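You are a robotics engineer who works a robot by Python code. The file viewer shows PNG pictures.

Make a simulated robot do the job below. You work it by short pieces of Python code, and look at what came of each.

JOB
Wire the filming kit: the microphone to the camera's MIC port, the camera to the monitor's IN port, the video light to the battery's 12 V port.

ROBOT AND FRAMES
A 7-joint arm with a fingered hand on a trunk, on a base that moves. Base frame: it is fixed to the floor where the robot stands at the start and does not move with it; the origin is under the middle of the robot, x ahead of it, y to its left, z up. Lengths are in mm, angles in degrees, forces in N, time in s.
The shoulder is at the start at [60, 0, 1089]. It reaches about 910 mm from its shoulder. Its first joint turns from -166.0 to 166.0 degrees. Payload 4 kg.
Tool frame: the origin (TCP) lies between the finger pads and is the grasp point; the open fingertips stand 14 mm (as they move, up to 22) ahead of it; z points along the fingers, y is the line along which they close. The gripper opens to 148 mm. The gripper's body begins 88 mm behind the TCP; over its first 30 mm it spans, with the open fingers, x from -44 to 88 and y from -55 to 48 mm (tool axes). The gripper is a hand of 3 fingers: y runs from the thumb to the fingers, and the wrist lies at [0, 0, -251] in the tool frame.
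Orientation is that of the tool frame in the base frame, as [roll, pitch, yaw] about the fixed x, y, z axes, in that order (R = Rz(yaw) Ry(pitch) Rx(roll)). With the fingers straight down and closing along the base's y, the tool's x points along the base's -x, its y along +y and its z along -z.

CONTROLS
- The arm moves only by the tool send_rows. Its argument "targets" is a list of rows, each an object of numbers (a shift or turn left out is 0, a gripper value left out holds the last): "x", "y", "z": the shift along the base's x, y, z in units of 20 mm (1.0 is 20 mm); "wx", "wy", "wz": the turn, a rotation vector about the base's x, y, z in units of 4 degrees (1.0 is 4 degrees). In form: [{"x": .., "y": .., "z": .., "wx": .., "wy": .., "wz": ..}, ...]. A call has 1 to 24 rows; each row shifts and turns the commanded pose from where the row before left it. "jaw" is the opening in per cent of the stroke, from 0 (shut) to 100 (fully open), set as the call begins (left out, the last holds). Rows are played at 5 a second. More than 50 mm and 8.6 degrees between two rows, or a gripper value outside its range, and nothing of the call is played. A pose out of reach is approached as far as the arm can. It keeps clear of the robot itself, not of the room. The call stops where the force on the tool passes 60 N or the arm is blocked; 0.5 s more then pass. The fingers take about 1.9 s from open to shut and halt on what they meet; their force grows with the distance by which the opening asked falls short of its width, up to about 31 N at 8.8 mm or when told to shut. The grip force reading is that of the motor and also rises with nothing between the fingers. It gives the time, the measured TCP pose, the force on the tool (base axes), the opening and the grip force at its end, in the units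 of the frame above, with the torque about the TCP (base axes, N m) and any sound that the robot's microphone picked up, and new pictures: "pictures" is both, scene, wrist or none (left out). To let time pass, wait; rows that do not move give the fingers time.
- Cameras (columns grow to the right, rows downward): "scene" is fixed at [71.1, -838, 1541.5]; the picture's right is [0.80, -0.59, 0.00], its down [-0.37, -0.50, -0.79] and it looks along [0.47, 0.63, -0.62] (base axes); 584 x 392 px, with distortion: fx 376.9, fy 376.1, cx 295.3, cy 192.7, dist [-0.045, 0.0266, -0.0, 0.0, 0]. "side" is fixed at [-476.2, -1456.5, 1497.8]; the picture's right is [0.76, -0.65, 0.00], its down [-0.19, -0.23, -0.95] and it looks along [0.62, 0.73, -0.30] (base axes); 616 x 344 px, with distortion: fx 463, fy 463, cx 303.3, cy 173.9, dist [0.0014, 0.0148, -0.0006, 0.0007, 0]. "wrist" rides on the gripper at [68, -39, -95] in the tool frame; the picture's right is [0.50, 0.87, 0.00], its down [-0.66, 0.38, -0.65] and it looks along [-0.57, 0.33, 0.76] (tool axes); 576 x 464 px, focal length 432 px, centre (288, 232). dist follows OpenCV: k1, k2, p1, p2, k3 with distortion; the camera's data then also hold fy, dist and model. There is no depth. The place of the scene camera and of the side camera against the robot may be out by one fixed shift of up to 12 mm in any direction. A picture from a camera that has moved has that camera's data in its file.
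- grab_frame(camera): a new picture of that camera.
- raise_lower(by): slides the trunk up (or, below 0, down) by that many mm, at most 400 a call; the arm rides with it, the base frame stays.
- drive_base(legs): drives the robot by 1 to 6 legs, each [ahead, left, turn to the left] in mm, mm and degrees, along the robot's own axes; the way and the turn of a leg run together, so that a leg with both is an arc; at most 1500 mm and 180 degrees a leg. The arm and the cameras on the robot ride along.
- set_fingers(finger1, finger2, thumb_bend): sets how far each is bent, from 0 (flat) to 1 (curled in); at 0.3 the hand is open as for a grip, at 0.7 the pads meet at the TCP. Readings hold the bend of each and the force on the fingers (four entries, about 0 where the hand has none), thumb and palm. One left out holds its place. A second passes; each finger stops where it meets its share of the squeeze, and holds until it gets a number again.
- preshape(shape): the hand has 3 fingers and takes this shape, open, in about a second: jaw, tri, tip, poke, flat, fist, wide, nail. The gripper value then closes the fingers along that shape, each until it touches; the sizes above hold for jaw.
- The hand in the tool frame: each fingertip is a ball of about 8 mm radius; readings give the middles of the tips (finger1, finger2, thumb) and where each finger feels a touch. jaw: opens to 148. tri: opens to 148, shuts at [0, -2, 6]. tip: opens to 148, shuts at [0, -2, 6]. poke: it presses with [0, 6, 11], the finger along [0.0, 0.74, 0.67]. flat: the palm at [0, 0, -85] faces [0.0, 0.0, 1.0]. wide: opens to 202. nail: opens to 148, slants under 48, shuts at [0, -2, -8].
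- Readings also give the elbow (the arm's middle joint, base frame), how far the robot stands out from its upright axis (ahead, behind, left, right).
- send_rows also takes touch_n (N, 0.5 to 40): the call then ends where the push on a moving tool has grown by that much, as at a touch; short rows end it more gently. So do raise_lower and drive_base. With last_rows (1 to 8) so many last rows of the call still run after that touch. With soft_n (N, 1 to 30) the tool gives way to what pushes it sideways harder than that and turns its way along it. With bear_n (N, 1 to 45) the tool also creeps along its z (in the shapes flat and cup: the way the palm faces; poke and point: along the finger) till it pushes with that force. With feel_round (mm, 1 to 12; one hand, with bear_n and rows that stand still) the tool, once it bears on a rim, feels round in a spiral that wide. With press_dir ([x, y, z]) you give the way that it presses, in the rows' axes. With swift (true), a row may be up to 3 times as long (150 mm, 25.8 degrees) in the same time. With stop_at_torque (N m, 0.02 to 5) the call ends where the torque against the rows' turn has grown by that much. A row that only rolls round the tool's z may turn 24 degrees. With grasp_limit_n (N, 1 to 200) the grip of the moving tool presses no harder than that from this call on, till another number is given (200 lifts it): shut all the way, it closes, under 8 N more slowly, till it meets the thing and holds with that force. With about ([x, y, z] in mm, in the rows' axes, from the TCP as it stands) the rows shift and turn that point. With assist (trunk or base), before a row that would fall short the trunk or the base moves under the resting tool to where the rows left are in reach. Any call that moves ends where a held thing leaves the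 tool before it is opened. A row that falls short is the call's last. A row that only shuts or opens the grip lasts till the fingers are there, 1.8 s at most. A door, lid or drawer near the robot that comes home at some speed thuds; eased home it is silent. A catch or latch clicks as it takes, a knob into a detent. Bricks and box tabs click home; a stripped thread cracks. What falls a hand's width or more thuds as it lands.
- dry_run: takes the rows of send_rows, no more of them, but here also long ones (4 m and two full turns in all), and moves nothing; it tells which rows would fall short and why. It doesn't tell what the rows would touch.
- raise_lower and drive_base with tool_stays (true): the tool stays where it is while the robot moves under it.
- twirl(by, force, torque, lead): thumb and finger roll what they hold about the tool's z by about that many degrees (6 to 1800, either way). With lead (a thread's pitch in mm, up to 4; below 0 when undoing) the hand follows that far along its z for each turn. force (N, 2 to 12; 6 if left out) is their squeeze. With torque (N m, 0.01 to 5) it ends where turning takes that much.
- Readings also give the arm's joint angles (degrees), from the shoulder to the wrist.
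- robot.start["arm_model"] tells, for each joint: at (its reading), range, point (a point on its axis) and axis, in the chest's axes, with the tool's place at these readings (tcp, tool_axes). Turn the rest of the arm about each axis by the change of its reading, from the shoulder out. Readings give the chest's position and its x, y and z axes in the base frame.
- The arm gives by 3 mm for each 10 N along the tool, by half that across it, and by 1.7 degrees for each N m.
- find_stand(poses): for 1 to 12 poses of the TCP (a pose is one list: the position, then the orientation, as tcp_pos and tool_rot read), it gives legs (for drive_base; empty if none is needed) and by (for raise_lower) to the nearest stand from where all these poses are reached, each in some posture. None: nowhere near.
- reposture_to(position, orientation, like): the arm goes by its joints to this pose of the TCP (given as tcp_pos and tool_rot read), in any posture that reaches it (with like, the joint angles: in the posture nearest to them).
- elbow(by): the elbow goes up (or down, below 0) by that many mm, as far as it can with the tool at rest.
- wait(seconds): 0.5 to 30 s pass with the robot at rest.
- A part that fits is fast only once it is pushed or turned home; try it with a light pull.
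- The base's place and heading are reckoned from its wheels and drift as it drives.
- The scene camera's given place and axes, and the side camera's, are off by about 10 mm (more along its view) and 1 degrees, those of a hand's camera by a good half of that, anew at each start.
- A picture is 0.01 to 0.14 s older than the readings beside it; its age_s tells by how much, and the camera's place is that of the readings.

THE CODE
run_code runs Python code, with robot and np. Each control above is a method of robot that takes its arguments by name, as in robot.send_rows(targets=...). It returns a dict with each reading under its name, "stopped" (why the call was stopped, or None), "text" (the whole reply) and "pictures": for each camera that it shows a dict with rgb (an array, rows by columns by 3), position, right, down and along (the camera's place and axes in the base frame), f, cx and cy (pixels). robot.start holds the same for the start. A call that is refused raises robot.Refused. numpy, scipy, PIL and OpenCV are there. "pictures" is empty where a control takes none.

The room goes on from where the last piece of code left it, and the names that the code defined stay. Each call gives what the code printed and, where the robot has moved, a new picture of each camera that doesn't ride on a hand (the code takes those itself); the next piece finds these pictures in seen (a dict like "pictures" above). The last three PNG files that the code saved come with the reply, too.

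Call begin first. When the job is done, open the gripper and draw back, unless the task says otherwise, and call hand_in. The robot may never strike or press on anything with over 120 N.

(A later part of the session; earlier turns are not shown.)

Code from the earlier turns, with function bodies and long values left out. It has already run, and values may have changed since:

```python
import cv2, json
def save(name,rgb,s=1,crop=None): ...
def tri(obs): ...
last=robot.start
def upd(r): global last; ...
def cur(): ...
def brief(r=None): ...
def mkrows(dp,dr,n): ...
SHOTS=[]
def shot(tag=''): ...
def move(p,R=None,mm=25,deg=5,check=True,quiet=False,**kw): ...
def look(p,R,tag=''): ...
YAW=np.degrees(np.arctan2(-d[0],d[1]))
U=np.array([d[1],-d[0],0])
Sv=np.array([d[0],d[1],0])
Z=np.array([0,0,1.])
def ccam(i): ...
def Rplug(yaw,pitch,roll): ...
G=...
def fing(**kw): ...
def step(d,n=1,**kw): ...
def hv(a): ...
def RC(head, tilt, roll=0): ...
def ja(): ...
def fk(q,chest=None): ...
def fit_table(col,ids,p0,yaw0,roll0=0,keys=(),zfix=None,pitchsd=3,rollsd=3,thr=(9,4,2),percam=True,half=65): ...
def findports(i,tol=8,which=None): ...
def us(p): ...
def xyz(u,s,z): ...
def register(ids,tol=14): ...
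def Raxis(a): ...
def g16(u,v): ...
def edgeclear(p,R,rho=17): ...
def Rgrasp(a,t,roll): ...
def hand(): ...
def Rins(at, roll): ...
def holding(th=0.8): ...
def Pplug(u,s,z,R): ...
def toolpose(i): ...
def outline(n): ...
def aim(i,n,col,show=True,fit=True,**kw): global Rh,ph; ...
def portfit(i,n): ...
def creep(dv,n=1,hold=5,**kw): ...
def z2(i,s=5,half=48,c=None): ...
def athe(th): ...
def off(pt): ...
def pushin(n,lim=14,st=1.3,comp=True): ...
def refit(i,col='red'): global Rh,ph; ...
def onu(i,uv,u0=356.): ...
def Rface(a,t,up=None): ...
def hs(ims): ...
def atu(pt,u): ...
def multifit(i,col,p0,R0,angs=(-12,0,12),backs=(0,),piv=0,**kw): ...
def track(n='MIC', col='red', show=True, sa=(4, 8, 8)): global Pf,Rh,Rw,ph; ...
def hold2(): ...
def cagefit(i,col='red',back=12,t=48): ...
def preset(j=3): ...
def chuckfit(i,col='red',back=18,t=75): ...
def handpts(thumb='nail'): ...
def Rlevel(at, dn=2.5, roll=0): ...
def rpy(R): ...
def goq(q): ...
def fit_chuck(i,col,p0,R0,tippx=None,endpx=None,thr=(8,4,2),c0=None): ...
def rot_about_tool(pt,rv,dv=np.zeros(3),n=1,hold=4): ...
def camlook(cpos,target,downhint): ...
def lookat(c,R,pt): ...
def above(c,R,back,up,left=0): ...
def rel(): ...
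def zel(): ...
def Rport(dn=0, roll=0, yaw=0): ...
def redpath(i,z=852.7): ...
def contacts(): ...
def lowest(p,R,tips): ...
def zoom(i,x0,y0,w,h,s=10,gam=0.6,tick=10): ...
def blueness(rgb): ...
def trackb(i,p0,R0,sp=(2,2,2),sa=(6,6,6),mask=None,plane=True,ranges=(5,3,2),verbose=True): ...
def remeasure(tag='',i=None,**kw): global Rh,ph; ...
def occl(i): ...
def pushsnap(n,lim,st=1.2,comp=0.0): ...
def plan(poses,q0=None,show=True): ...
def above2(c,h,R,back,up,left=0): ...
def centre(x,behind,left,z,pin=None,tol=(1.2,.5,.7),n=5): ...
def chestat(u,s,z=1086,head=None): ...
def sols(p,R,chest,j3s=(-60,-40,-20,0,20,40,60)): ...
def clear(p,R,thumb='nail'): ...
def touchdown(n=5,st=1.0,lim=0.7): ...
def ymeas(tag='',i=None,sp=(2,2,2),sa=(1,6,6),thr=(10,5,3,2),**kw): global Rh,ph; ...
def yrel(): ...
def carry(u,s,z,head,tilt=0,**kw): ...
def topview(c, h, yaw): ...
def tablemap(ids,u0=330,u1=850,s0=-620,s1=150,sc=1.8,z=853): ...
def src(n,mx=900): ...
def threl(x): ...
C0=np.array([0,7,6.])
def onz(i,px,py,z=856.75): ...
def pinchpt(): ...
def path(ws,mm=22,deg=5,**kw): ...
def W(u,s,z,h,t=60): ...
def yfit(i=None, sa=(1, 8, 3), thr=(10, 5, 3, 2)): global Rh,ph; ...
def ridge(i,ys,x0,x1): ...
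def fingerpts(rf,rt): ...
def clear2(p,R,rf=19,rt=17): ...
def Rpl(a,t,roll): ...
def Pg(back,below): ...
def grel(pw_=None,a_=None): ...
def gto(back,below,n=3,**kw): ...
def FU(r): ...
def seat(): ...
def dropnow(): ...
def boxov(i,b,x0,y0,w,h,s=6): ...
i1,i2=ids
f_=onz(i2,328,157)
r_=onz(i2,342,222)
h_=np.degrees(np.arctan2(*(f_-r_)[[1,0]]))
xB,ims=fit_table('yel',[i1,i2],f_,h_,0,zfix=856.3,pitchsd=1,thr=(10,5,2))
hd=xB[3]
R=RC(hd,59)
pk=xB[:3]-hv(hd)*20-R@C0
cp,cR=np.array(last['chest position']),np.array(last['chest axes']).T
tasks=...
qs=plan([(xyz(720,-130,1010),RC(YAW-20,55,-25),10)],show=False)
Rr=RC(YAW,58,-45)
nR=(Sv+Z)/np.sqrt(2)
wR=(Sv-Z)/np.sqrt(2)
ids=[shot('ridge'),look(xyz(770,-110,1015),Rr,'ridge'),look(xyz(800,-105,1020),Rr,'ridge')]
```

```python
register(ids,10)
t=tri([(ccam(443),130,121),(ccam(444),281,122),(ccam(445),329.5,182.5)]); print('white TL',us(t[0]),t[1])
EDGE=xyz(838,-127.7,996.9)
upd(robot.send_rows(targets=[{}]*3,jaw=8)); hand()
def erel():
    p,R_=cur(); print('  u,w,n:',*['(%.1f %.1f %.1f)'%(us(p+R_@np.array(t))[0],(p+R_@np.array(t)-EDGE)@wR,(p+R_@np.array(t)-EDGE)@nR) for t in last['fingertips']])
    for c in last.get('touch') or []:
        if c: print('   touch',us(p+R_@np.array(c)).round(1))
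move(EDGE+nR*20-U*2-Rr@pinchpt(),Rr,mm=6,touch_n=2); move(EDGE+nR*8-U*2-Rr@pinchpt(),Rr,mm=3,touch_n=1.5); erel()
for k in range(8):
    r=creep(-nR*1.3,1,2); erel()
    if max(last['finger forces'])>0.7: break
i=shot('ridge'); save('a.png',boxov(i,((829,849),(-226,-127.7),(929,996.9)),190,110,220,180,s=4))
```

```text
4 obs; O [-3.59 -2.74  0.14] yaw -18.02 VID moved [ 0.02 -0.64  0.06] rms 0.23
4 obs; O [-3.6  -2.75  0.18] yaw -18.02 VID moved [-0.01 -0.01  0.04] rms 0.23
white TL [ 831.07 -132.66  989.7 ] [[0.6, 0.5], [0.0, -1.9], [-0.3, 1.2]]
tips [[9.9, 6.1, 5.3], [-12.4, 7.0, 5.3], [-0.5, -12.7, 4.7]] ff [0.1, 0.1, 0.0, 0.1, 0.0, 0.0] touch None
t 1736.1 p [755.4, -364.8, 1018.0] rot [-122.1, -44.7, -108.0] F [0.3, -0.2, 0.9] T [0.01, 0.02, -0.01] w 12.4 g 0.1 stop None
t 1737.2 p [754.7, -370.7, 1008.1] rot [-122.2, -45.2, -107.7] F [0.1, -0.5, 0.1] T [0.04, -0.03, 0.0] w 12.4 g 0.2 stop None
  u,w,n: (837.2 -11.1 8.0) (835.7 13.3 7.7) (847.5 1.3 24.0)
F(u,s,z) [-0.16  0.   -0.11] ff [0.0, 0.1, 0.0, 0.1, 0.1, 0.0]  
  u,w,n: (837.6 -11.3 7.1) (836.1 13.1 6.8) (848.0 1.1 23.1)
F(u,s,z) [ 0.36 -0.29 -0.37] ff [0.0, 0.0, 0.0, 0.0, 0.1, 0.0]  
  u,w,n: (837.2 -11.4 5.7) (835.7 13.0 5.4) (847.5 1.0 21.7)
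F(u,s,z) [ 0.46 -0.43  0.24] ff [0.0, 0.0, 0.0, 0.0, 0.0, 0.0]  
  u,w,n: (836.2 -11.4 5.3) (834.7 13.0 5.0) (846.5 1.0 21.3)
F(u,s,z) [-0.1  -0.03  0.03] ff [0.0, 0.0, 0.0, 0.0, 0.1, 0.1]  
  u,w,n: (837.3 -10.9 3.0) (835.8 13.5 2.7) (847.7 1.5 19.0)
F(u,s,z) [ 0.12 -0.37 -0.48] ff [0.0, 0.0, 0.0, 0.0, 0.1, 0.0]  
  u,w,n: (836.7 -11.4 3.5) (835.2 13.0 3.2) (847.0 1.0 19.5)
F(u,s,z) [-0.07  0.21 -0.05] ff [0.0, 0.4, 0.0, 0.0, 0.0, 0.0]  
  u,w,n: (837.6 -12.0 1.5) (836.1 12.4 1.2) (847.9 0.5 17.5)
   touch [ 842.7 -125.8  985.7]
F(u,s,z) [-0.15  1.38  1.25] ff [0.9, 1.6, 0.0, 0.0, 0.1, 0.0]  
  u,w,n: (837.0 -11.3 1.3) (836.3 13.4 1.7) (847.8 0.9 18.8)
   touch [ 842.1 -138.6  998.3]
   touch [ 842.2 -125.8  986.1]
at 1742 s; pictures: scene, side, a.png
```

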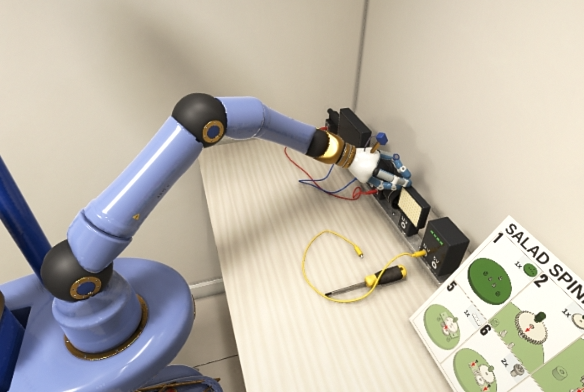

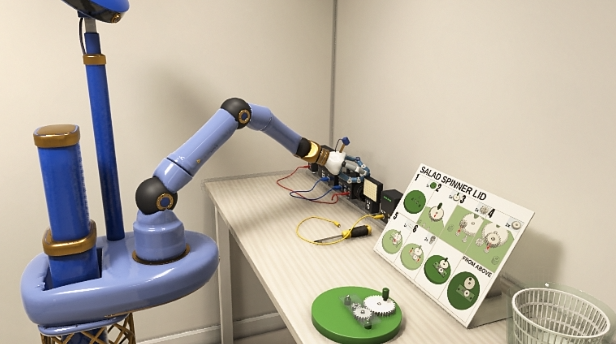

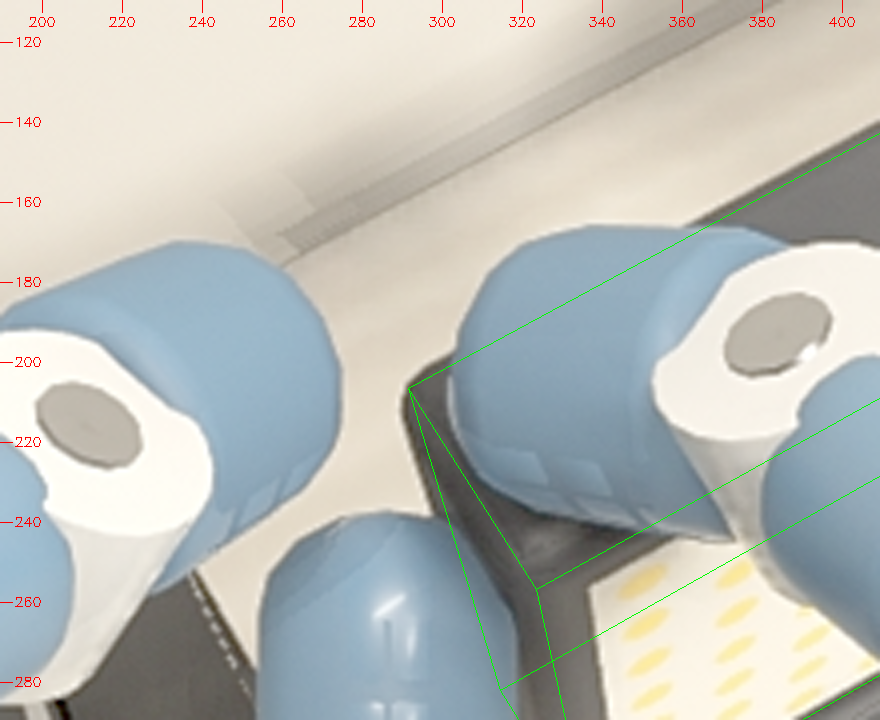

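```python
EDGE=xyz(838,-125.8,998.3)
step(nR*15,3); 
if last['stopped']: step(nR*8,2)
step(-U*60,4)
hd=xB[3]; R=RC(hd,59); pk=xB[:3]-hv(hd)*20-R@C0
qs=plan([(xyz(700,-140,1000),RC(YAW-45,58,-20),0),(pk+Z*75,R,-12)])
for q in qs: goq(q)
fing(finger1=0.58,finger2=0.58,thumb_bend=0.58); fing(finger1=0.62,finger2=0.62,thumb_bend=0.63); upd(robot.wait(seconds=.5)); hand()
move(pk+Z*45+hv(hd+90)*15,R,mm=10,touch_n=3); upd(robot.wait(seconds=.5)); i1=shot('B')
move(pk+Z*22,R,mm=6,touch_n=3); upd(robot.wait(seconds=.5)); i2=shot('B')
xB,ims=fit_table('yel',[i1,i2],xB[:3],hd,0,zfix=856.2,pitchsd=1,thr=(18,9,4,2)); threl(xB); ja()
save('a.png',hs(ims)); save('b.png',SHOTS[i2]['cam']['rgb'],1.5)
```

```text
t 1743.5 p [755.0, -368.4, 1013.8] rot [-122.2, -45.2, -107.7] F [0.3, 0.2, 0.3] T [-0.01, 0.02, -0.01] w 12.2 g 0.0 stop None
t 1744.6 p [699.2, -347.7, 1013.1] rot [-122.1, -45.2, -107.8] F [0.4, -0.8, 0.0] T [-0.02, 0.0, -0.02] w 12.2 g 0.1 stop None
[-31.  43.   0.  79. -65.  73. -85.] err 0.0 elbow [ 331. -108. 1267.]
[-29.  69. -12.  40. -42.  97. -64.] err 0.0 elbow [ 399.  -88. 1134.]
    [ 761. -130. 1016.] face 42 th tip, table 129 f1 kn, wall 410 wrist, screwdriver 180 f0 tip
    [ 735. -140. 1011.] face 68 th tip, table 129 f1 kn, wall 390 wrist, screwdriver 168 f0 tip
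    [ 700. -140. 1000.] face 105 th tip, table 125 f1 kn, wall 368 wrist, screwdriver 161 f0 tip
    [ 707. -165.  984.] face 94 f1 kn, table 112 f1 kn, wall 372 wrist, screwdriver 133 f0 tip
    [ 706. -179.  964.] face 80 f1 kn, table 94 f1 tip, wall 376 wrist, screwdriver 110 f0 tip
    [ 698. -181.  940.] face 76 f1 kn, table 71 f0 tip, wall 377 wrist, screwdriver 95 f0 tip
t 1745.9 p [617.9, -352.8, 1001.1] rot [-121.7, -20.1, -152.8] F [0.0, 0.5, 0.8] T [-0.01, -0.02, -0.03] w 12.2 g 0.0 stop None
J [-31.0, 43.2, -0.6, 79.3, -65.0, 72.6, -85.2] elbow [ 327.16 -109.   1266.92]
t 1747.4 p [603.4, -390.5, 939.7] rot [-120.9, 0.0, 163.1] F [-0.1, -0.3, 0.3] T [-0.01, 0.01, 0.02] w 12.2 g 0.0 stop None
J [-28.4, 68.7, -10.7, 39.9, -43.7, 97.2, -64.0] elbow [ 400.18  -88.09 1134.62]
bend [0.57, 0.57, 0.57] tips [[27.4, 16.2, 6.0], [-27.8, 15.9, 5.6], [-0.2, -32.0, 5.7]] ff [0.0, 0.1, 0.1, 0.0, 0.1, 0.0] g 0.0 F [0.1, 0.3, -0.7] None
bend [0.62, 0.62, 0.63] tips [[20.2, 11.8, 6.0], [-18.9, 10.0, 5.6], [0.1, -20.5, 6.0]] ff [0.0, 0.0, 0.1, 0.0, 0.1, 0.1] g 0.1 F [0.3, -0.3, 0.6] None
tips [[20.2, 11.8, 6.0], [-18.9, 10.0, 5.6], [0.1, -20.5, 6.0]] ff [0.1, 0.1, 0.1, 0.0, 0.0, 0.0] touch None
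t 1751.6 p [618.2, -395.9, 909.0] rot [-120.9, -0.1, 163.2] F [0.0, 0.2, 0.5] T [0.01, -0.01, -0.01] w 23.1 g 0.1 stop None
t 1753.6 p [606.2, -389.6, 888.2] rot [-121.0, 0.1, 162.9] F [0.1, -0.2, -0.3] T [-0.01, -0.02, 0.0] w 23.1 g 0.1 stop None
yel p [ 597.44 -411.17  856.27] us [ 697.9  -202.48  856.09] ypr [-106.96    0.28   -0.42] {} med 0.15 n 122
  ahead,left,z: f1 (-24.1 -18.2 875.0) f2 (-23.4 20.9 876.8) th (-7.3 1.9 902.7)
J [-28.1, 74.1, -10.3, 37.9, -42.9, 95.3, -60.9] elbow [ 408.04  -85.12 1099.72]
at 1754 s; pictures: scene, side, a.png, b.png
```

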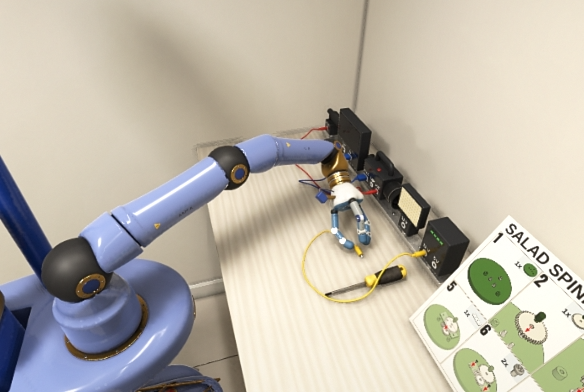

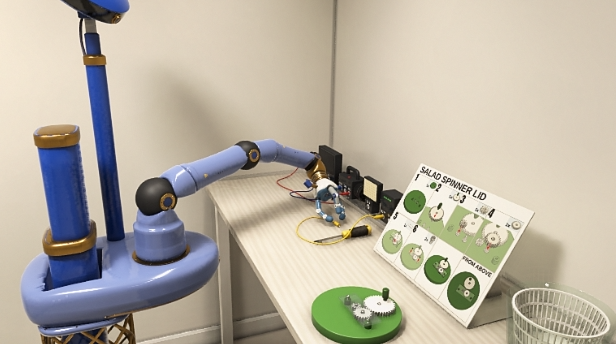

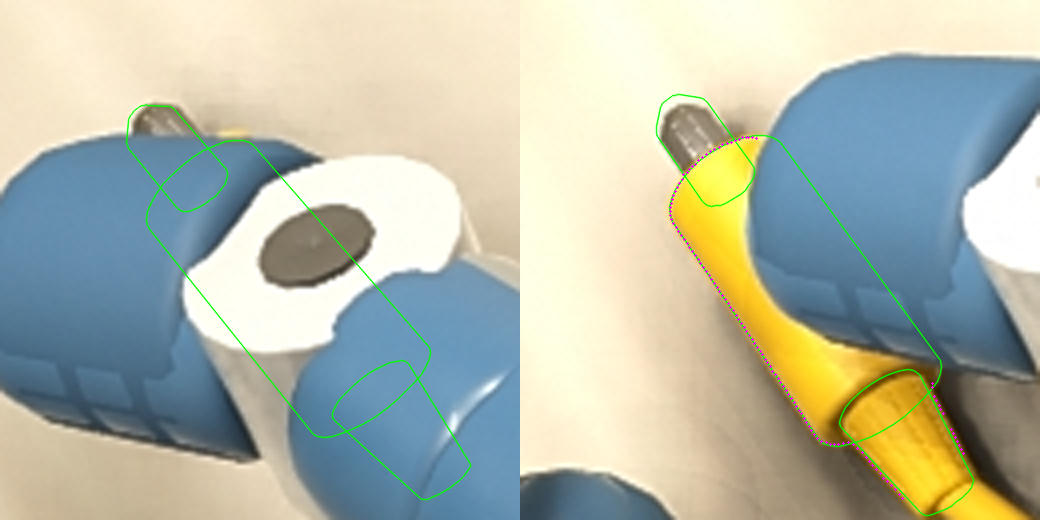

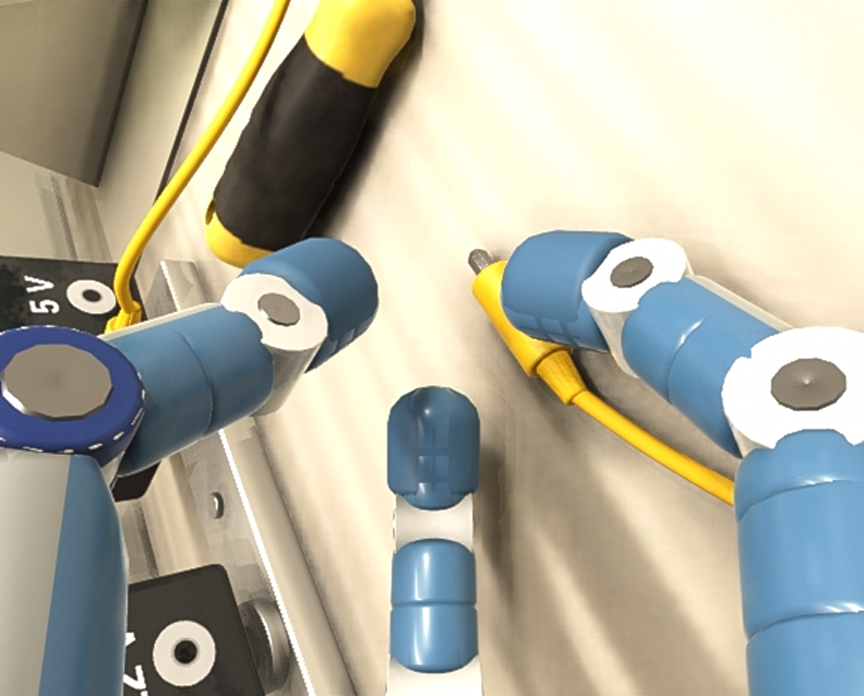

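```python
hd=xB[3]
centre(xB,22.5,0,866,pin=np.array([0,11,6.]),tol=(1.5,.7,1.5),n=3)
fing(finger1=0.648,finger2=0.648); upd(robot.wait(seconds=.5)); hand()
centre(xB,22,0,861,pin=pinchpt()*[0,1,1],tol=(1.2,.6,1.2),n=4); threl(xB)
step(-Z*6,6,touch_n=1.5); threl(xB); hand()
r=upd(robot.send_rows(targets=[{}]*6,bear_n=6.5,press_dir=[0,0,-1])); brief(); hand(); threl(xB)
p,R=cur(); zt=np.mean([(p+R@c)[2] for c in last['touch'][:2] if c]); print('table',zt)
i=shot('P'); xb,ims=fit_table('yel',[i],xB[:3],hd,0,zfix=zt+5.9,pitchsd=.5,thr=(14,8,4,2)); threl(xb)
p,R=toolpose(i); ph=R.T@(xb[:3]-p); Rh=R.T@Rplug(xb[3],0,0); yrel(); print(ph)
def Wr(u,s,z,h,t,ro): R=RC(h,t,ro); return Pplug(u,s,z,R),R
WB=[(698,-200,890,hd,59,0),(715,-165,965,YAW-60,59,-12),(765,-125,1020,YAW-20,59,-32),(825,-108,1016,YAW,59,-45)]
rows=path([Wr(*w) for w in WB],mm=20,deg=5); print(len(rows),robot.dry_run(targets=rows[:24])['text'][:200])
save('a.png',hs([ims[0],zoom(i,190,130,200,170,s=3,gam=.8,tick=50)]))
```

```text
err fwd,left,up [ 1.1  -2.04 -9.68]
  err fwd,left,up [ 0.81  0.27 -0.28]
bend [0.64, 0.64, 0.63] tips [[16.5, 10.2, 5.9], [-17.1, 9.8, 5.5], [0.1, -20.5, 6.0]] ff [0.0, 0.0, 0.1, 0.0, 0.1, 0.1] g 0.1 F [-0.2, -0.1, 0.3] None
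tips [[16.5, 10.2, 5.9], [-17.1, 9.8, 5.5], [0.1, -20.5, 6.0]] ff [0.0, 0.0, 0.0, 0.0, 0.0, 0.1] touch None
  err fwd,left,up [ 1.08  0.18 -6.29]
  err fwd,left,up [ 0.02 -0.77 -0.39]
  err fwd,left,up [-0.96  0.71  0.51]
  err fwd,left,up [ 0.16 -0.21  0.41]
  ahead,left,z: f1 (-22.1 -16.3 860.3) f2 (-22.2 17.3 860.9) th (-6.1 0.0 886.6)
t 1761.7 p [603.8, -389.0, 870.4] rot [-121.0, 0.1, 162.9] F [0.4, 0.3, 1.5] T [-0.02, 0.03, 0.03] w 19.5 g 0.7 stop stopped in row 5: the force on the tool changed by as much as was asked; the commanded pose now lies on the row's line, as far along as the tool got
  ahead,left,z: f1 (-22.9 -16.0 859.4) f2 (-22.5 15.6 860.3) th (-7.4 -0.5 884.9)
tips [[15.6, 9.3, 5.8], [-16.0, 8.4, 5.6], [0.1, -20.5, 6.0]] ff [1.1, 0.8, 0.1, 0.0, 0.0, 0.0] touch [[18.4, 16.4, 11.1], [-19.3, 16.2, 10.6], None]
t 1763.4 p [604.0, -388.8, 869.4] rot [-121.1, 0.2, 162.9] F [0.7, 0.4, 7.0] T [0.01, -0.03, 0.03] w 18.6 g 3.3 stop None
tips [[15.6, 7.7, 4.2], [-16.0, 7.3, 6.9], [0.1, -20.5, 6.0]] ff [3.1, 3.4, 0.0, 0.0, 0.0, 0.0] touch [[30.7, 25.5, -4.3], [-19.3, 15.1, 11.6], None]
  ahead,left,z: f1 (-23.7 -15.8 860.6) f2 (-21.1 15.8 859.6) th (-7.6 -0.4 883.9)
table 850.1126522038039
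yel p [ 598.38 -412.69  856.31] us [ 699.26 -203.65  856.13] ypr [-105.86    0.09    1.49] {} med 0.23 n 142
  ahead,left,z: f1 (-25.2 -16.7 860.6) f2 (-22.0 14.9 859.6) th (-8.8 -1.6 883.9)
  t 58.9 ax -1.3 | pinch 22.8 behind, plug is -4.3 to thumb side, x off -0.1 | world head -105.8 pitch down 0.0 front [ 698.44 -202.88  855.6 ]
[-0.8  -0.59 27.34]
23 every row is in reach
fingertips at the last pose, as now bent (base frame): [[723.0, -363.0, 1028.0], [731.0, -342.0, 1004.0], [746.0, -340.0, 1034.0]]
at 1763 s; pictures: scene, side, a.png
```

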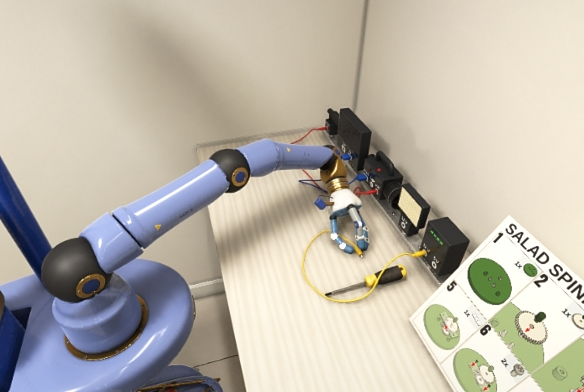

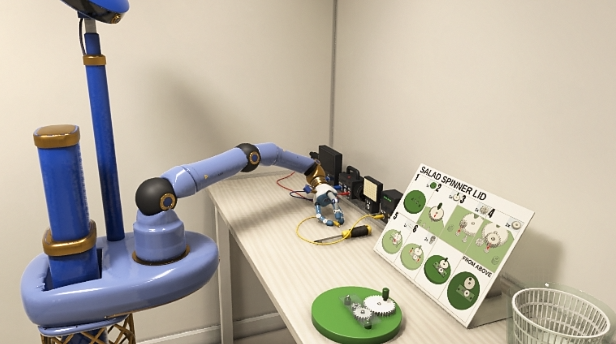

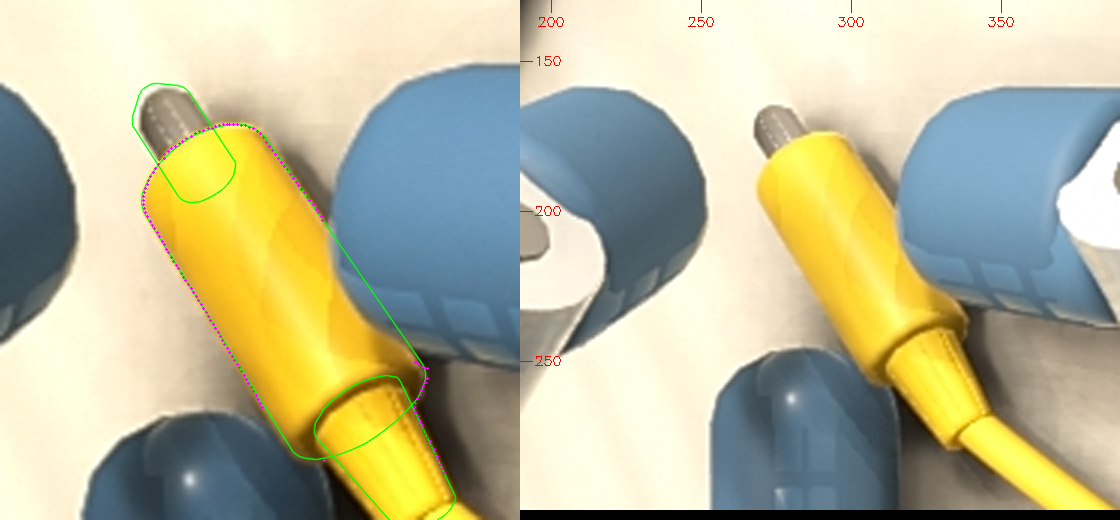

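```python
rot_about_tool(pinchpt(),hv(hd+90)*2,dv=Z*4+hv(hd)*2.5,n=2,hold=2)
centre(xb,20.5,0,861,pin=pinchpt()*[0,1,1],tol=(1.0,.7,1.5),n=4); threl(xb)
step(-Z*5,5,touch_n=1.5)
r=upd(robot.send_rows(targets=[{}]*6,bear_n=6.5,press_dir=[0,0,-1])); brief(); hand(); threl(xb)
i=shot('P'); xb,ims=fit_table('yel',[i],xb[:3],hd,0,zfix=856.1,pitchsd=.5,thr=(14,8,4,2)); threl(xb)
p,R=toolpose(i); ph=R.T@(xb[:3]-p); Rh=R.T@Rplug(xb[3],0,0); yrel(); print(ph)
save('a.png',hs([ims[0],zoom(i,190,130,200,170,s=3,gam=.8,tick=50)]))
```

```text
F(u,s,z) [0.41 0.81 5.56] ff [3.3, 2.6, 0.0, 0.0, 0.1, 0.1] 
  err fwd,left,up [2.7  0.56 2.1 ]
stopped in row 4: the held thing left the tool; the commanded pose is now the measured one
  err fwd,left,up [-2.01 -0.12  1.3 ]
  err fwd,left,up [ 0.26 -0.42 -1.5 ]
  ahead,left,z: f1 (-19.9 -16.3 864.5) f2 (-18.8 16.8 864.4) th (-3.5 -0.1 889.4)
t 1768.9 p [603.3, -392.8, 869.8] rot [-122.8, 0.1, 163.0] F [0.0, -0.7, 5.3] T [-0.01, 0.02, 0.01] w 19.2 g 2.3 stop stopped in row 5: the force on the tool changed by as much as was asked; the commanded pose now lies on the row's line, as far along as the tool got
t 1770.3 p [603.4, -393.1, 870.1] rot [-122.6, 0.1, 162.9] F [-1.4, -0.6, 6.2] T [-0.02, 0.05, -0.02] w 19.7 g 2.7 stop None
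tips [[15.5, 9.7, 5.2], [-15.3, 10.0, 6.3], [0.1, -20.5, 6.0]] ff [3.2, 2.6, 0.0, 0.0, 0.0, 0.0] touch [[19.0, 17.8, 11.0], [-19.1, 17.1, 11.3], None]
  ahead,left,z: f1 (-21.4 -16.0 859.1) f2 (-20.0 14.8 858.3) th (-4.1 -1.0 884.1)
yel p [ 596.86 -410.81  856.22] us [ 697.24 -202.33  856.04] ypr [-106.8     0.04   -0.06] {} med 0.26 n 158
  ahead,left,z: f1 (-19.8 -14.3 859.1) f2 (-18.8 16.5 858.3) th (-2.7 0.9 884.1)
  t 57.4 ax -0.3 | pinch 19.1 behind, plug is -2.9 to thumb side, x off 1.2 | world head -106.8 pitch down -0.0 front [ 697.06 -202.11  855.66]
[ 1.23  1.97 23.38]
at 1770 s; pictures: scene, side, a.png
```

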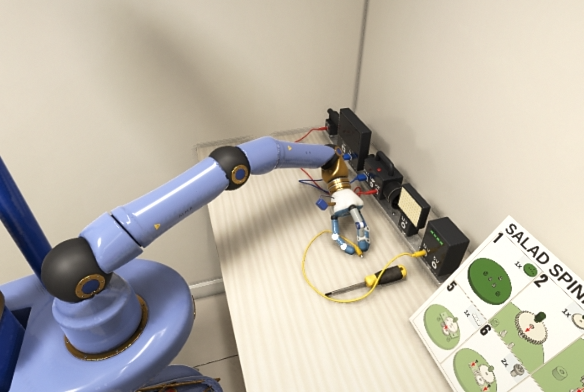

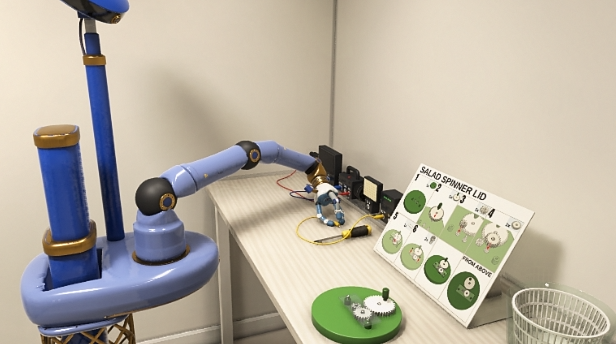

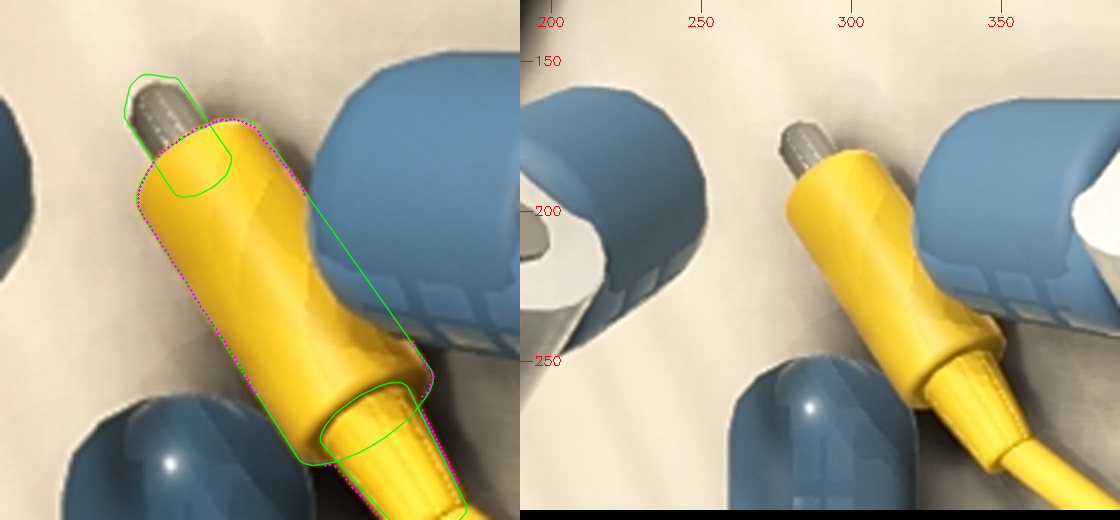

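```python
fing(finger1=0.688,finger2=0.688); t0=last['time']; upd(robot.wait(seconds=.5)); hand()
upd(robot.send_rows(targets=mkrows(Z*14,np.zeros(3),3)+[{}]*1)); brief(); hand()
i=yfit(); im=zoom(i,190,130,200,170,s=3,gam=.8,tick=50)
def prel():
    p,R_=cur(); f=p+R_@ph; a_=R_@Rh[:,0]; m=p+R_@pinchpt(); q=f+a_*((m-f)@a_)
    print('  pinch u %.1f | axis at pinch w %.1f n %.1f | slope w %.1f n %.1f | fingers n %.1f'%(us(m)[0],(q-EDGE)@wR,(q-EDGE)@nR,np.degrees(a_@wR),np.degrees(a_@nR),(m-EDGE)@nR)); return q,m,a_
if holding(2.5) and dropnow()<5.6:
    WB=[(698,-200,890,hd,57,0),(715,-165,965,YAW-60,57,-12),(765,-125,1020,YAW-20,57,-32),(825,-108,1016,YAW,57,-45)]
    rows=path([Wr(*w) for w in WB],mm=20,deg=5); print(len(rows))
    upd(robot.send_rows(targets=rows[:24])); 
    if rows[24:] and not last['stopped']: upd(robot.send_rows(targets=rows[24:]))
    brief(); hand(); assert holding(2)
    i=yfit(); Rr=Rins(Rh[:,0],-45); back=(ph-pinchpt())@Rh[:,0]
    upd(robot.send_rows(targets=path([(EDGE+nR*22+U*(back-1.5)-Rr@ph,Rr),(EDGE+nR*12+U*(back-1.5)-Rr@ph,Rr)],mm=8,deg=3)+[{}]*2)); brief(); hand()
    i=yfit(); prel(); print('held for',last['time']-t0); im=boxov(i,((830.5,851),(-226,-125.8),(929,998.3)),190,110,220,180,s=4)
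save('a.png',im)
```

```text
bend [0.66, 0.67, 0.63] tips [[11.8, 4.5, 9.5], [-11.2, 4.1, 8.9], [0.1, -20.5, 6.0]] ff [3.4, 3.1, 0.0, 0.1, 0.0, 0.0] g 3.1 F [-1.3, -0.2, 0.3] None
tips [[10.8, 4.2, 9.8], [-11.2, 4.1, 8.9], [0.1, -20.5, 6.0]] ff [3.3, 3.2, 0.1, 0.1, 0.0, 0.0] touch [[5.6, 5.0, 10.2], [-5.7, 5.5, 9.9], None]
t 1772.9 p [604.2, -391.5, 881.1] rot [-122.8, 0.1, 162.9] F [-0.3, 0.1, 0.2] T [-0.02, 0.0, 0.01] w 12.5 g 2.9 stop None
tips [[10.8, 4.2, 9.8], [-11.8, 3.4, 9.1], [0.1, -20.5, 6.0]] ff [3.0, 3.1, 0.1, 0.1, 0.0, 0.1] touch [[6.6, 5.5, 10.5], [-5.9, 6.1, 9.4], None]
n 101 med 0.41  t 55.9 ax -2.2 | pinch 17.9 behind, plug is -4.7 to thumb side, x off 0.3 | world head -104.9 pitch down -1.3 front [ 699.56 -205.57  868.3 ]
23
t 1778.0 p [726.1, -346.0, 1025.8] rot [-122.9, -45.0, -107.9] F [0.0, -0.2, 0.3] T [-0.02, -0.02, -0.03] w 12.3 g 2.5 stop None
tips [[10.8, 4.2, 9.8], [-11.0, 4.2, 9.1], [0.1, -20.5, 6.0]] ff [2.9, 3.0, 0.0, 0.0, 0.1, 0.0] touch [[5.1, 5.7, 10.3], [-6.0, 6.1, 10.9], None]
n 101 med 0.22  t 56.8 ax -3.5 | pinch 18.3 behind, plug is -4.3 to thumb side, x off 0.0 | world head -15.3 pitch down 2.3 front [ 824.02 -108.9  1015.71]
t 1779.6 p [753.2, -364.9, 1017.4] rot [-120.6, -39.9, -112.4] F [-0.2, 0.1, -0.4] T [0.01, 0.03, -0.03] w 12.3 g 2.7 stop None
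tips [[10.8, 4.2, 9.8], [-11.0, 5.3, 8.9], [0.1, -20.5, 6.0]] ff [2.9, 3.0, 0.1, 0.0, 0.1, 0.1] touch [[6.0, 6.2, 9.8], [-5.4, 6.0, 10.0], None]
n 100 med 0.22  t 57.6 ax -3.7 | pinch 18.8 behind, plug is -3.9 to thumb side, x off 0.1 | world head -18.4 pitch down 1.0 front [ 855.59 -119.03 1007.09]
  pinch u 836.9 | axis at pinch w -1.6 n 11.3 | slope w 0.5 n -0.9 | fingers n 15.2
held for 8.199999999999818
at 1780 s; pictures: scene, side, a.png
```

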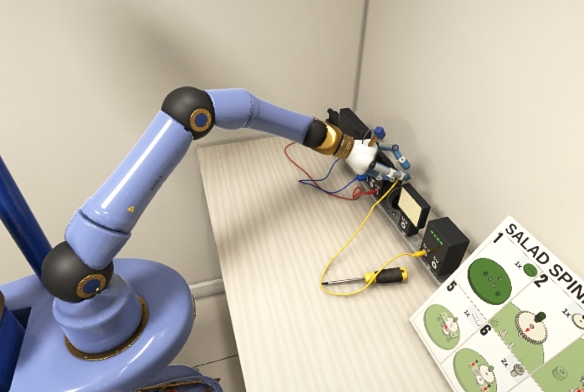

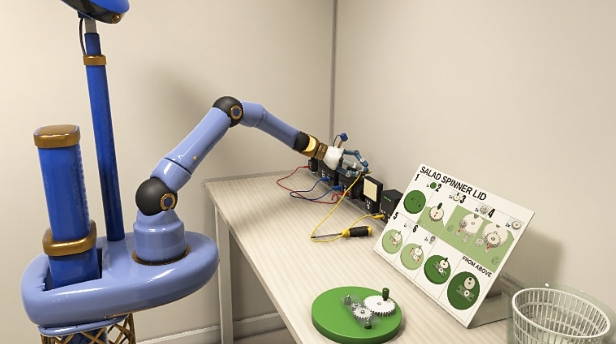

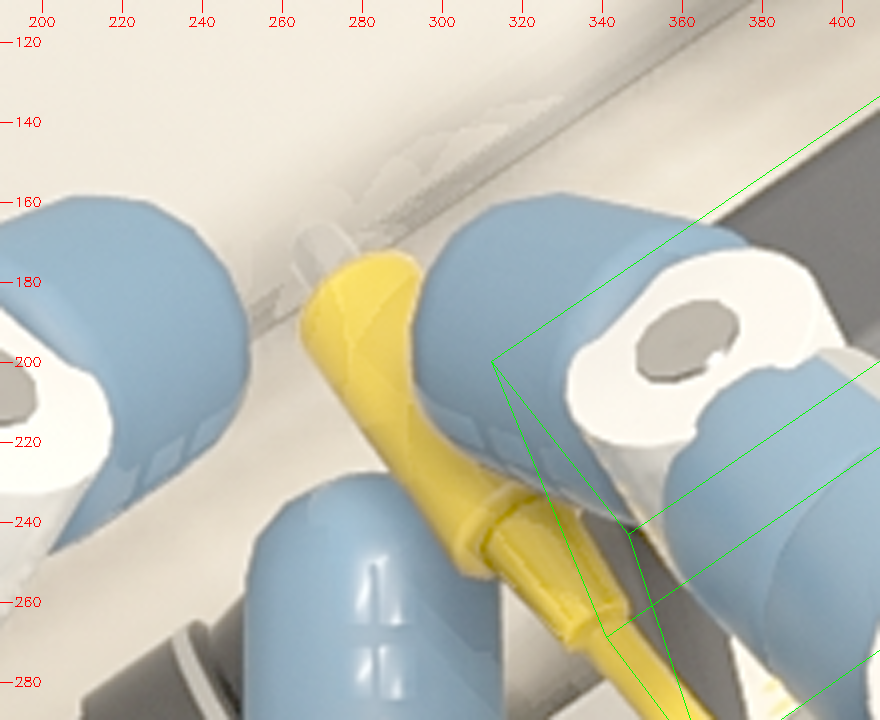

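```python
def Fn(r): return np.array(r['mean force'])@nR
r=creep(1.5*wR-3.5*nR,2,2); i=yfit(); q,m,a_=prel(); ims=[]
for k in range(9):
    w=(q-EDGE)@wR
    r=creep(-1.6*nR-np.clip(w*.4,-.6,.6)*wR,1,2); print('  Fn %.1f'%Fn(r),last['fingertips'][:2]); i=yfit(); q,m,a_=prel(); ims.append(zoom(i,220,130,150,150,s=2,gam=.8,tick=50))
    if Fn(r)>8.5 or not holding(1) or dropnow()<-3.5: break
hand(); print('held for',last['time']-t0)
while len(ims)%4: ims.append(ims[0]*0)
save('a.png',np.vstack([hs(ims[k:k+4]) for k in range(0,len(ims),4)]))
```

```text
F(u,s,z) [-0.05 -0.04 -0.16] ff [2.8, 3.0, 0.0, 0.1, 0.0, 0.0]  
n 99 med 0.28  t 56.8 ax -3.0 | pinch 18.5 behind, plug is -3.9 to thumb side, x off 0.1 | world head -18.4 pitch down -0.1 front [ 855.07 -120.06 1004.62]
  pinch u 836.6 | axis at pinch w -0.3 n 8.6 | slope w -0.3 n -0.2 | fingers n 12.4
F(u,s,z) [ 0.34 -0.17 -0.29] ff [3.0, 2.9, 0.0, 0.0, 0.0, 0.1]  
  Fn -0.3 [[10.8, 4.2, 9.8], [-11.0, 5.3, 8.9]]
n 101 med 0.32  t 57.1 ax -3.4 | pinch 18.6 behind, plug is -3.9 to thumb side, x off 0.1 | world head -18.3 pitch down 0.4 front [ 854.1  -121.03 1002.34]
  pinch u 835.6 | axis at pinch w 0.5 n 6.4 | slope w 0.2 n -0.5 | fingers n 10.3
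F(u,s,z) [-0.4   0.15  0.05] ff [2.9, 3.0, 0.1, 0.0, 0.0, 0.0]  
  Fn 0.1 [[10.8, 4.2, 9.8], [-11.0, 5.3, 8.9]]
n 99 med 0.28  t 56.9 ax -3.6 | pinch 18.6 behind, plug is -3.8 to thumb side, x off 0.1 | world head -18.0 pitch down 0.4 front [ 854.93 -121.6  1002.17]
  pinch u 836.3 | axis at pinch w 0.1 n 5.8 | slope w 0.3 n -0.2 | fingers n 9.6
F(u,s,z) [-0.06  0.78  0.85] ff [3.4, 3.2, 0.0, 0.0, 0.0, 0.0]  
  Fn 1.2 [[11.5, 3.0, 9.3], [-10.8, 3.7, 9.4]]
n 102 med 0.23  t 55.9 ax -4.6 | pinch 17.9 behind, plug is -4.2 to thumb side, x off 0.0 | world head -16.6 pitch down 0.2 front [ 854.7  -121.82 1001.64]
  pinch u 836.7 | axis at pinch w 0.1 n 4.9 | slope w 1.2 n 0.9 | fingers n 9.0
F(u,s,z) [-0.83  2.01  1.98] ff [3.7, 4.0, 0.0, 0.0, 0.0, 0.1]  
  Fn 2.8 [[11.6, 2.1, 8.3], [-12.1, 2.9, 8.3]]
n 105 med 0.29  t 54.5 ax -3.6 | pinch 18.5 behind, plug is -4.7 to thumb side, x off 0.1 | world head -16.4 pitch down -1.6 front [ 854.51 -123.06 1003.68]
  pinch u 835.8 | axis at pinch w -1.9 n 5.0 | slope w 0.1 n 2.3 | fingers n 9.7
F(u,s,z) [-1.26  2.18  3.81] ff [4.5, 4.3, 0.1, 0.1, 0.1, 0.0]  
  Fn 4.2 [[11.2, 0.6, 8.9], [-11.0, 2.9, 7.5]]
n 103 med 0.26  t 55.0 ax -4.2 | pinch 18.6 behind, plug is -4.4 to thumb side, x off 0.0 | world head -16.3 pitch down -0.8 front [ 855.24 -122.18 1002.64]
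  pinch u 836.5 | axis at pinch w -0.7 n 5.1 | slope w 0.7 n 1.8 | fingers n 9.4
F(u,s,z) [-1.28  3.2   3.76] ff [4.8, 4.5, 0.0, 0.0, 0.0, 0.0]  
  Fn 4.9 [[11.2, 0.6, 8.9], [-11.1, 1.7, 7.9]]
n 93 med 0.26  t 54.0 ax -3.7 | pinch 18.3 behind, plug is -4.0 to thumb side, x off 0.0 | world head -16.3 pitch down -1.9 front [ 855.11 -121.79 1002.16]
  pinch u 836.6 | axis at pinch w 0.1 n 4.7 | slope w -0.1 n 2.6 | fingers n 8.7
F(u,s,z) [-0.99  3.94  4.87] ff [5.1, 4.8, 0.1, 0.0, 0.0, 0.1]  
  Fn 6.2 [[10.3, -0.1, 8.6], [-11.4, 1.2, 8.0]]
n 85 med 0.29  t 51.6 ax -2.1 | pinch 18.4 behind, plug is -4.3 to thumb side, x off 0.1 | world head -15.9 pitch down -4.8 front [ 855.81 -123.66 1002.47]
  pinch u 837.1 | axis at pinch w -0.8 n 2.9 | slope w -1.9 n 5.0 | fingers n 7.2
F(u,s,z) [-1.49  4.55  5.33] ff [5.4, 5.3, 0.0, 0.0, 0.0, 0.0]  
  Fn 7.0 [[11.1, -1.0, 7.9], [-11.4, 1.2, 8.0]]
n 83 med 0.24  t 54.0 ax -3.7 | pinch 18.6 behind, plug is -3.8 to thumb side, x off -0.0 | world head -16.1 pitch down -2.0 front [ 856.05 -122.71 1001.27]
  pinch u 837.3 | axis at pinch w 0.1 n 3.4 | slope w 0.0 n 2.8 | fingers n 7.2
F(u,s,z) [-0.15  2.39  1.65] ff [2.8, 2.8, 0.1, 0.1, 0.5, 0.0]  
  Fn 2.9 [[8.9, 0.7, 9.5], [-10.2, 3.5, 7.5]]
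n 20 med 0.77  t 64.5 ax 4.3 | pinch 24.0 behind, plug is -4.3 to thumb side, x off 0.1 | world head -29.0 pitch down 1.1 front [ 859.05 -131.9   994.14]
  pinch u 836.1 | axis at pinch w 1.5 n -3.7 | slope w -6.9 n -8.4 | fingers n 0.6
tips [[8.9, 0.7, 9.5], [-10.2, 3.5, 7.5], [0.1, -20.5, 6.0]] ff [2.8, 2.8, 0.1, 0.1, 0.5, 0.0] touch [[6.1, 1.9, 13.5], [-6.1, 3.1, 11.8], [-2.1, -15.3, 9.4]]
held for 16.09999999999991
at 1788 s; pictures: scene, side, a.png
```

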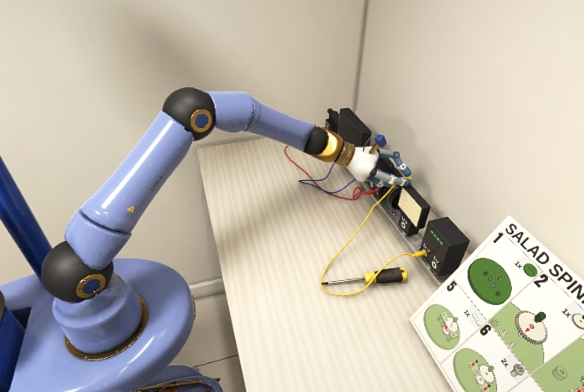

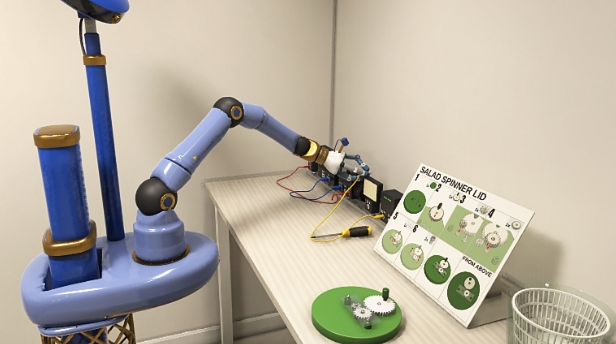

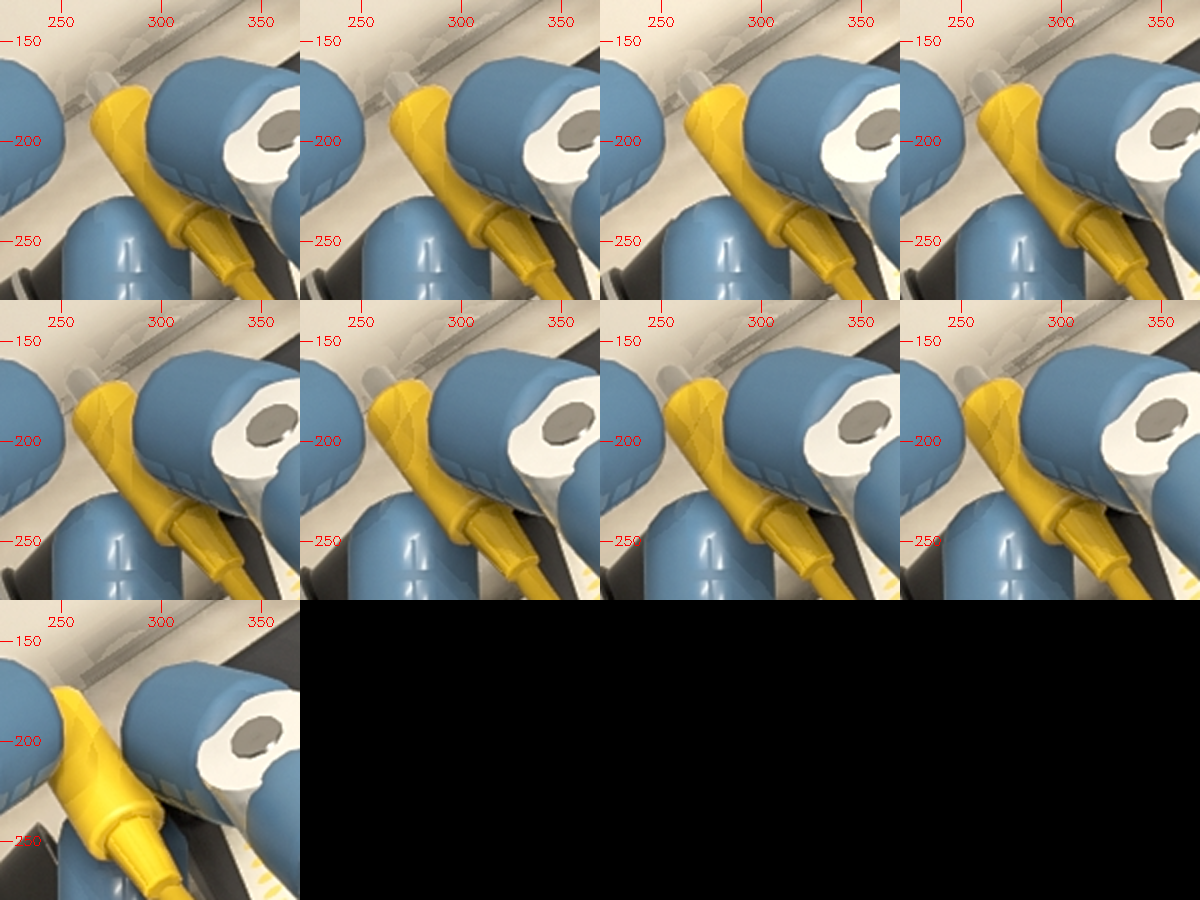

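```python
i=shot('pop'); p,R=cur()
for c in last['touch']:
    if c: print('touch',us(p+R@np.array(c)).round(1))
a0=athe(90-57); up0=np.cross([1,0,0],a0)*1.0; up0*=np.sign(-up0[1])
bs=multifit(i,'yel',pinchpt()+a0*18+up0*6,Raxis(a0),angs=(-7,7),backs=(-3,3),piv=-18)
for n,p_,R_,im in bs[:3]: ph,Rh=p_,R_; print(n,end=''); yrel()
ph,Rh=bs[0][1:3]; prel(); save('a.png',hs([cv2.resize(bs[0][3],(600,600)),zoom(i,190,110,200,200,s=3,gam=.7,tick=50)]))
```

```text
touch [ 840.  -131.5 1000.3]
touch [ 838.6 -122.1  992.4]
touch [ 846.5 -114.9 1008. ]
85  t 67.5 ax -8.4 | pinch 16.7 behind, plug is 10.0 to thumb side, x off -0.5 | world head -21.1 pitch down 11.5 front [ 854.29 -118.83 1001.76]
85  t 67.4 ax -8.3 | pinch 16.8 behind, plug is 10.0 to thumb side, x off -0.5 | world head -21.1 pitch down 11.4 front [ 854.33 -118.83 1001.76]
84  t 67.3 ax -8.2 | pinch 16.9 behind, plug is 9.8 to thumb side, x off -0.6 | world head -21.2 pitch down 11.2 front [ 854.41 -118.84 1001.62]
  pinch u 836.1 | axis at pinch w 0.7 n 10.4 | slope w 6.0 n -10.2 | fingers n 0.6
at 1788 s; pictures: a.png
```

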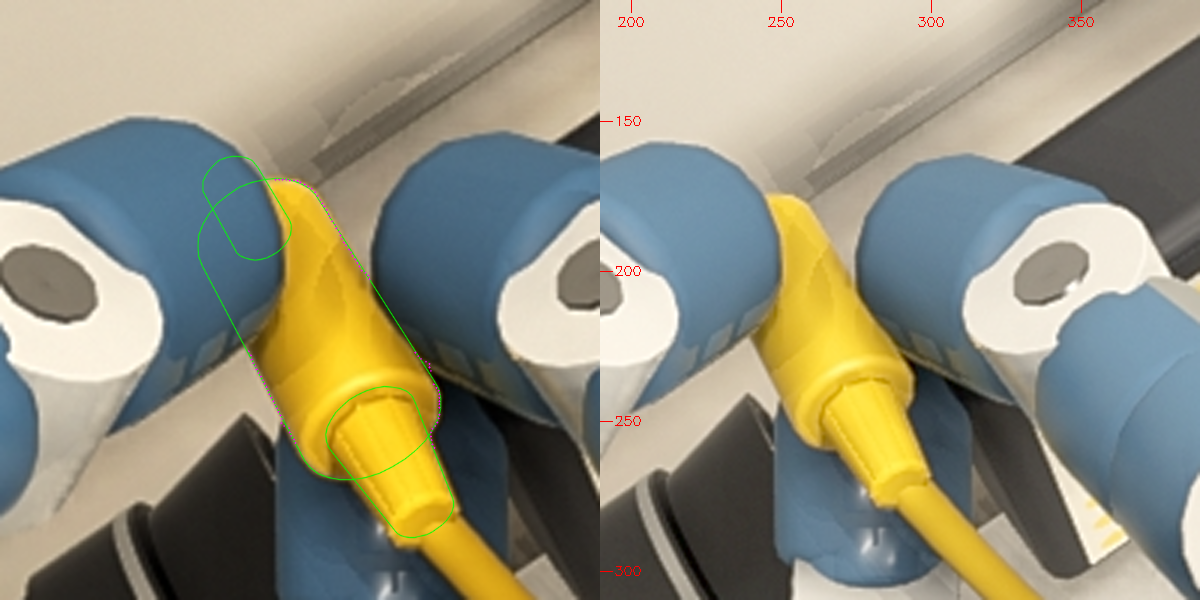

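```python
fing(thumb_bend=0.695); upd(robot.wait(seconds=.5)); hand(); brief()
i=shot('chuck'); ims=[zoom(i,190,110,200,200,s=2,gam=.7,tick=50)]
if last['finger forces'][4]>1.5:
    upd(robot.send_rows(targets=mkrows(nR*10,np.zeros(3),5)+[{}])); hand(); brief(); i=shot('chuck'); ims.append(zoom(i,190,110,200,200,s=2,gam=.7,tick=50))
    if holding(1.5):
        upd(robot.send_rows(targets=[{}]*4,jaw=0,grasp_limit_n=9)); hand(); brief(); i=shot('chuck'); ims.append(zoom(i,190,110,200,200,s=2,gam=.7,tick=50))
        ph,Rh,im=chuckfit(i,'yel',back=16,t=70); yrel(); save('b.png',im)
save('a.png',hs(ims))
```

```text
bend [0.68, 0.67, 0.69] tips [[8.4, 0.8, 9.7], [-10.1, 4.0, 8.9], [0.3, -16.1, 10.1]] ff [5.9, 4.9, 0.0, 0.0, 6.5, 0.1] g 8.8 F [0.7, 2.1, 2.4] None
tips [[8.4, 0.8, 9.7], [-10.1, 4.0, 8.9], [0.3, -16.1, 10.1]] ff [5.9, 5.0, 0.0, 0.0, 6.5, 0.1] touch [[5.2, 0.7, 13.1], [-5.7, 1.0, 9.3], [-2.3, -11.0, 9.8]]
t 1789.1 p [749.8, -375.0, 1002.9] rot [-120.4, -40.0, -112.5] F [1.8, 3.0, 2.0] T [-0.04, 0.01, 0.06] w 4.1 g 8.9 stop None
tips [[7.0, 1.2, 10.3], [-9.5, 5.1, 8.4], [0.0, -16.1, 9.7]] ff [3.3, 4.8, 0.1, 0.0, 4.8, 0.1] touch [[1.8, -1.2, 9.3], [-6.3, -0.6, 9.1], [-2.8, -10.4, 9.3]]
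t 1790.5 p [751.7, -368.8, 1011.3] rot [-120.5, -39.5, -112.6] F [0.3, 0.0, -0.7] T [-0.01, 0.01, 0.04] w 4.5 g 6.9 stop None
tips [[5.5, 3.5, 8.9], [-7.9, 6.7, 7.5], [-0.7, -14.2, 8.1]] ff [12.3, 12.6, 0.0, 0.0, 13.5, 0.0] touch [[2.0, 0.0, 8.7], [-6.0, 2.2, 7.4], [-0.9, -8.9, 9.1]]
t 1791.7 p [751.7, -368.7, 1011.1] rot [-120.5, -39.5, -112.6] F [-0.2, 0.3, -0.5] T [0.0, -0.02, 0.01] w 0.1 g 8.7 stop None
56 back 14.7 off [-1.74 -1.45 -0.49] t 81.8 ax -8.9
56 back 14.7 off [-1.75 -1.47 -0.49] t 81.4 ax -8.7
55 back 14.8 off [-1.8  -1.39 -0.48] t 81.8 ax -8.9
  t 81.8 ax -8.9 | pinch 15.6 behind, plug is 7.9 to thumb side, x off -1.4 | world head -30.0 pitch down 22.8 front [ 852.82 -116.66 1002.31]
at 1792 s; pictures: scene, side, b.png, a.png
```

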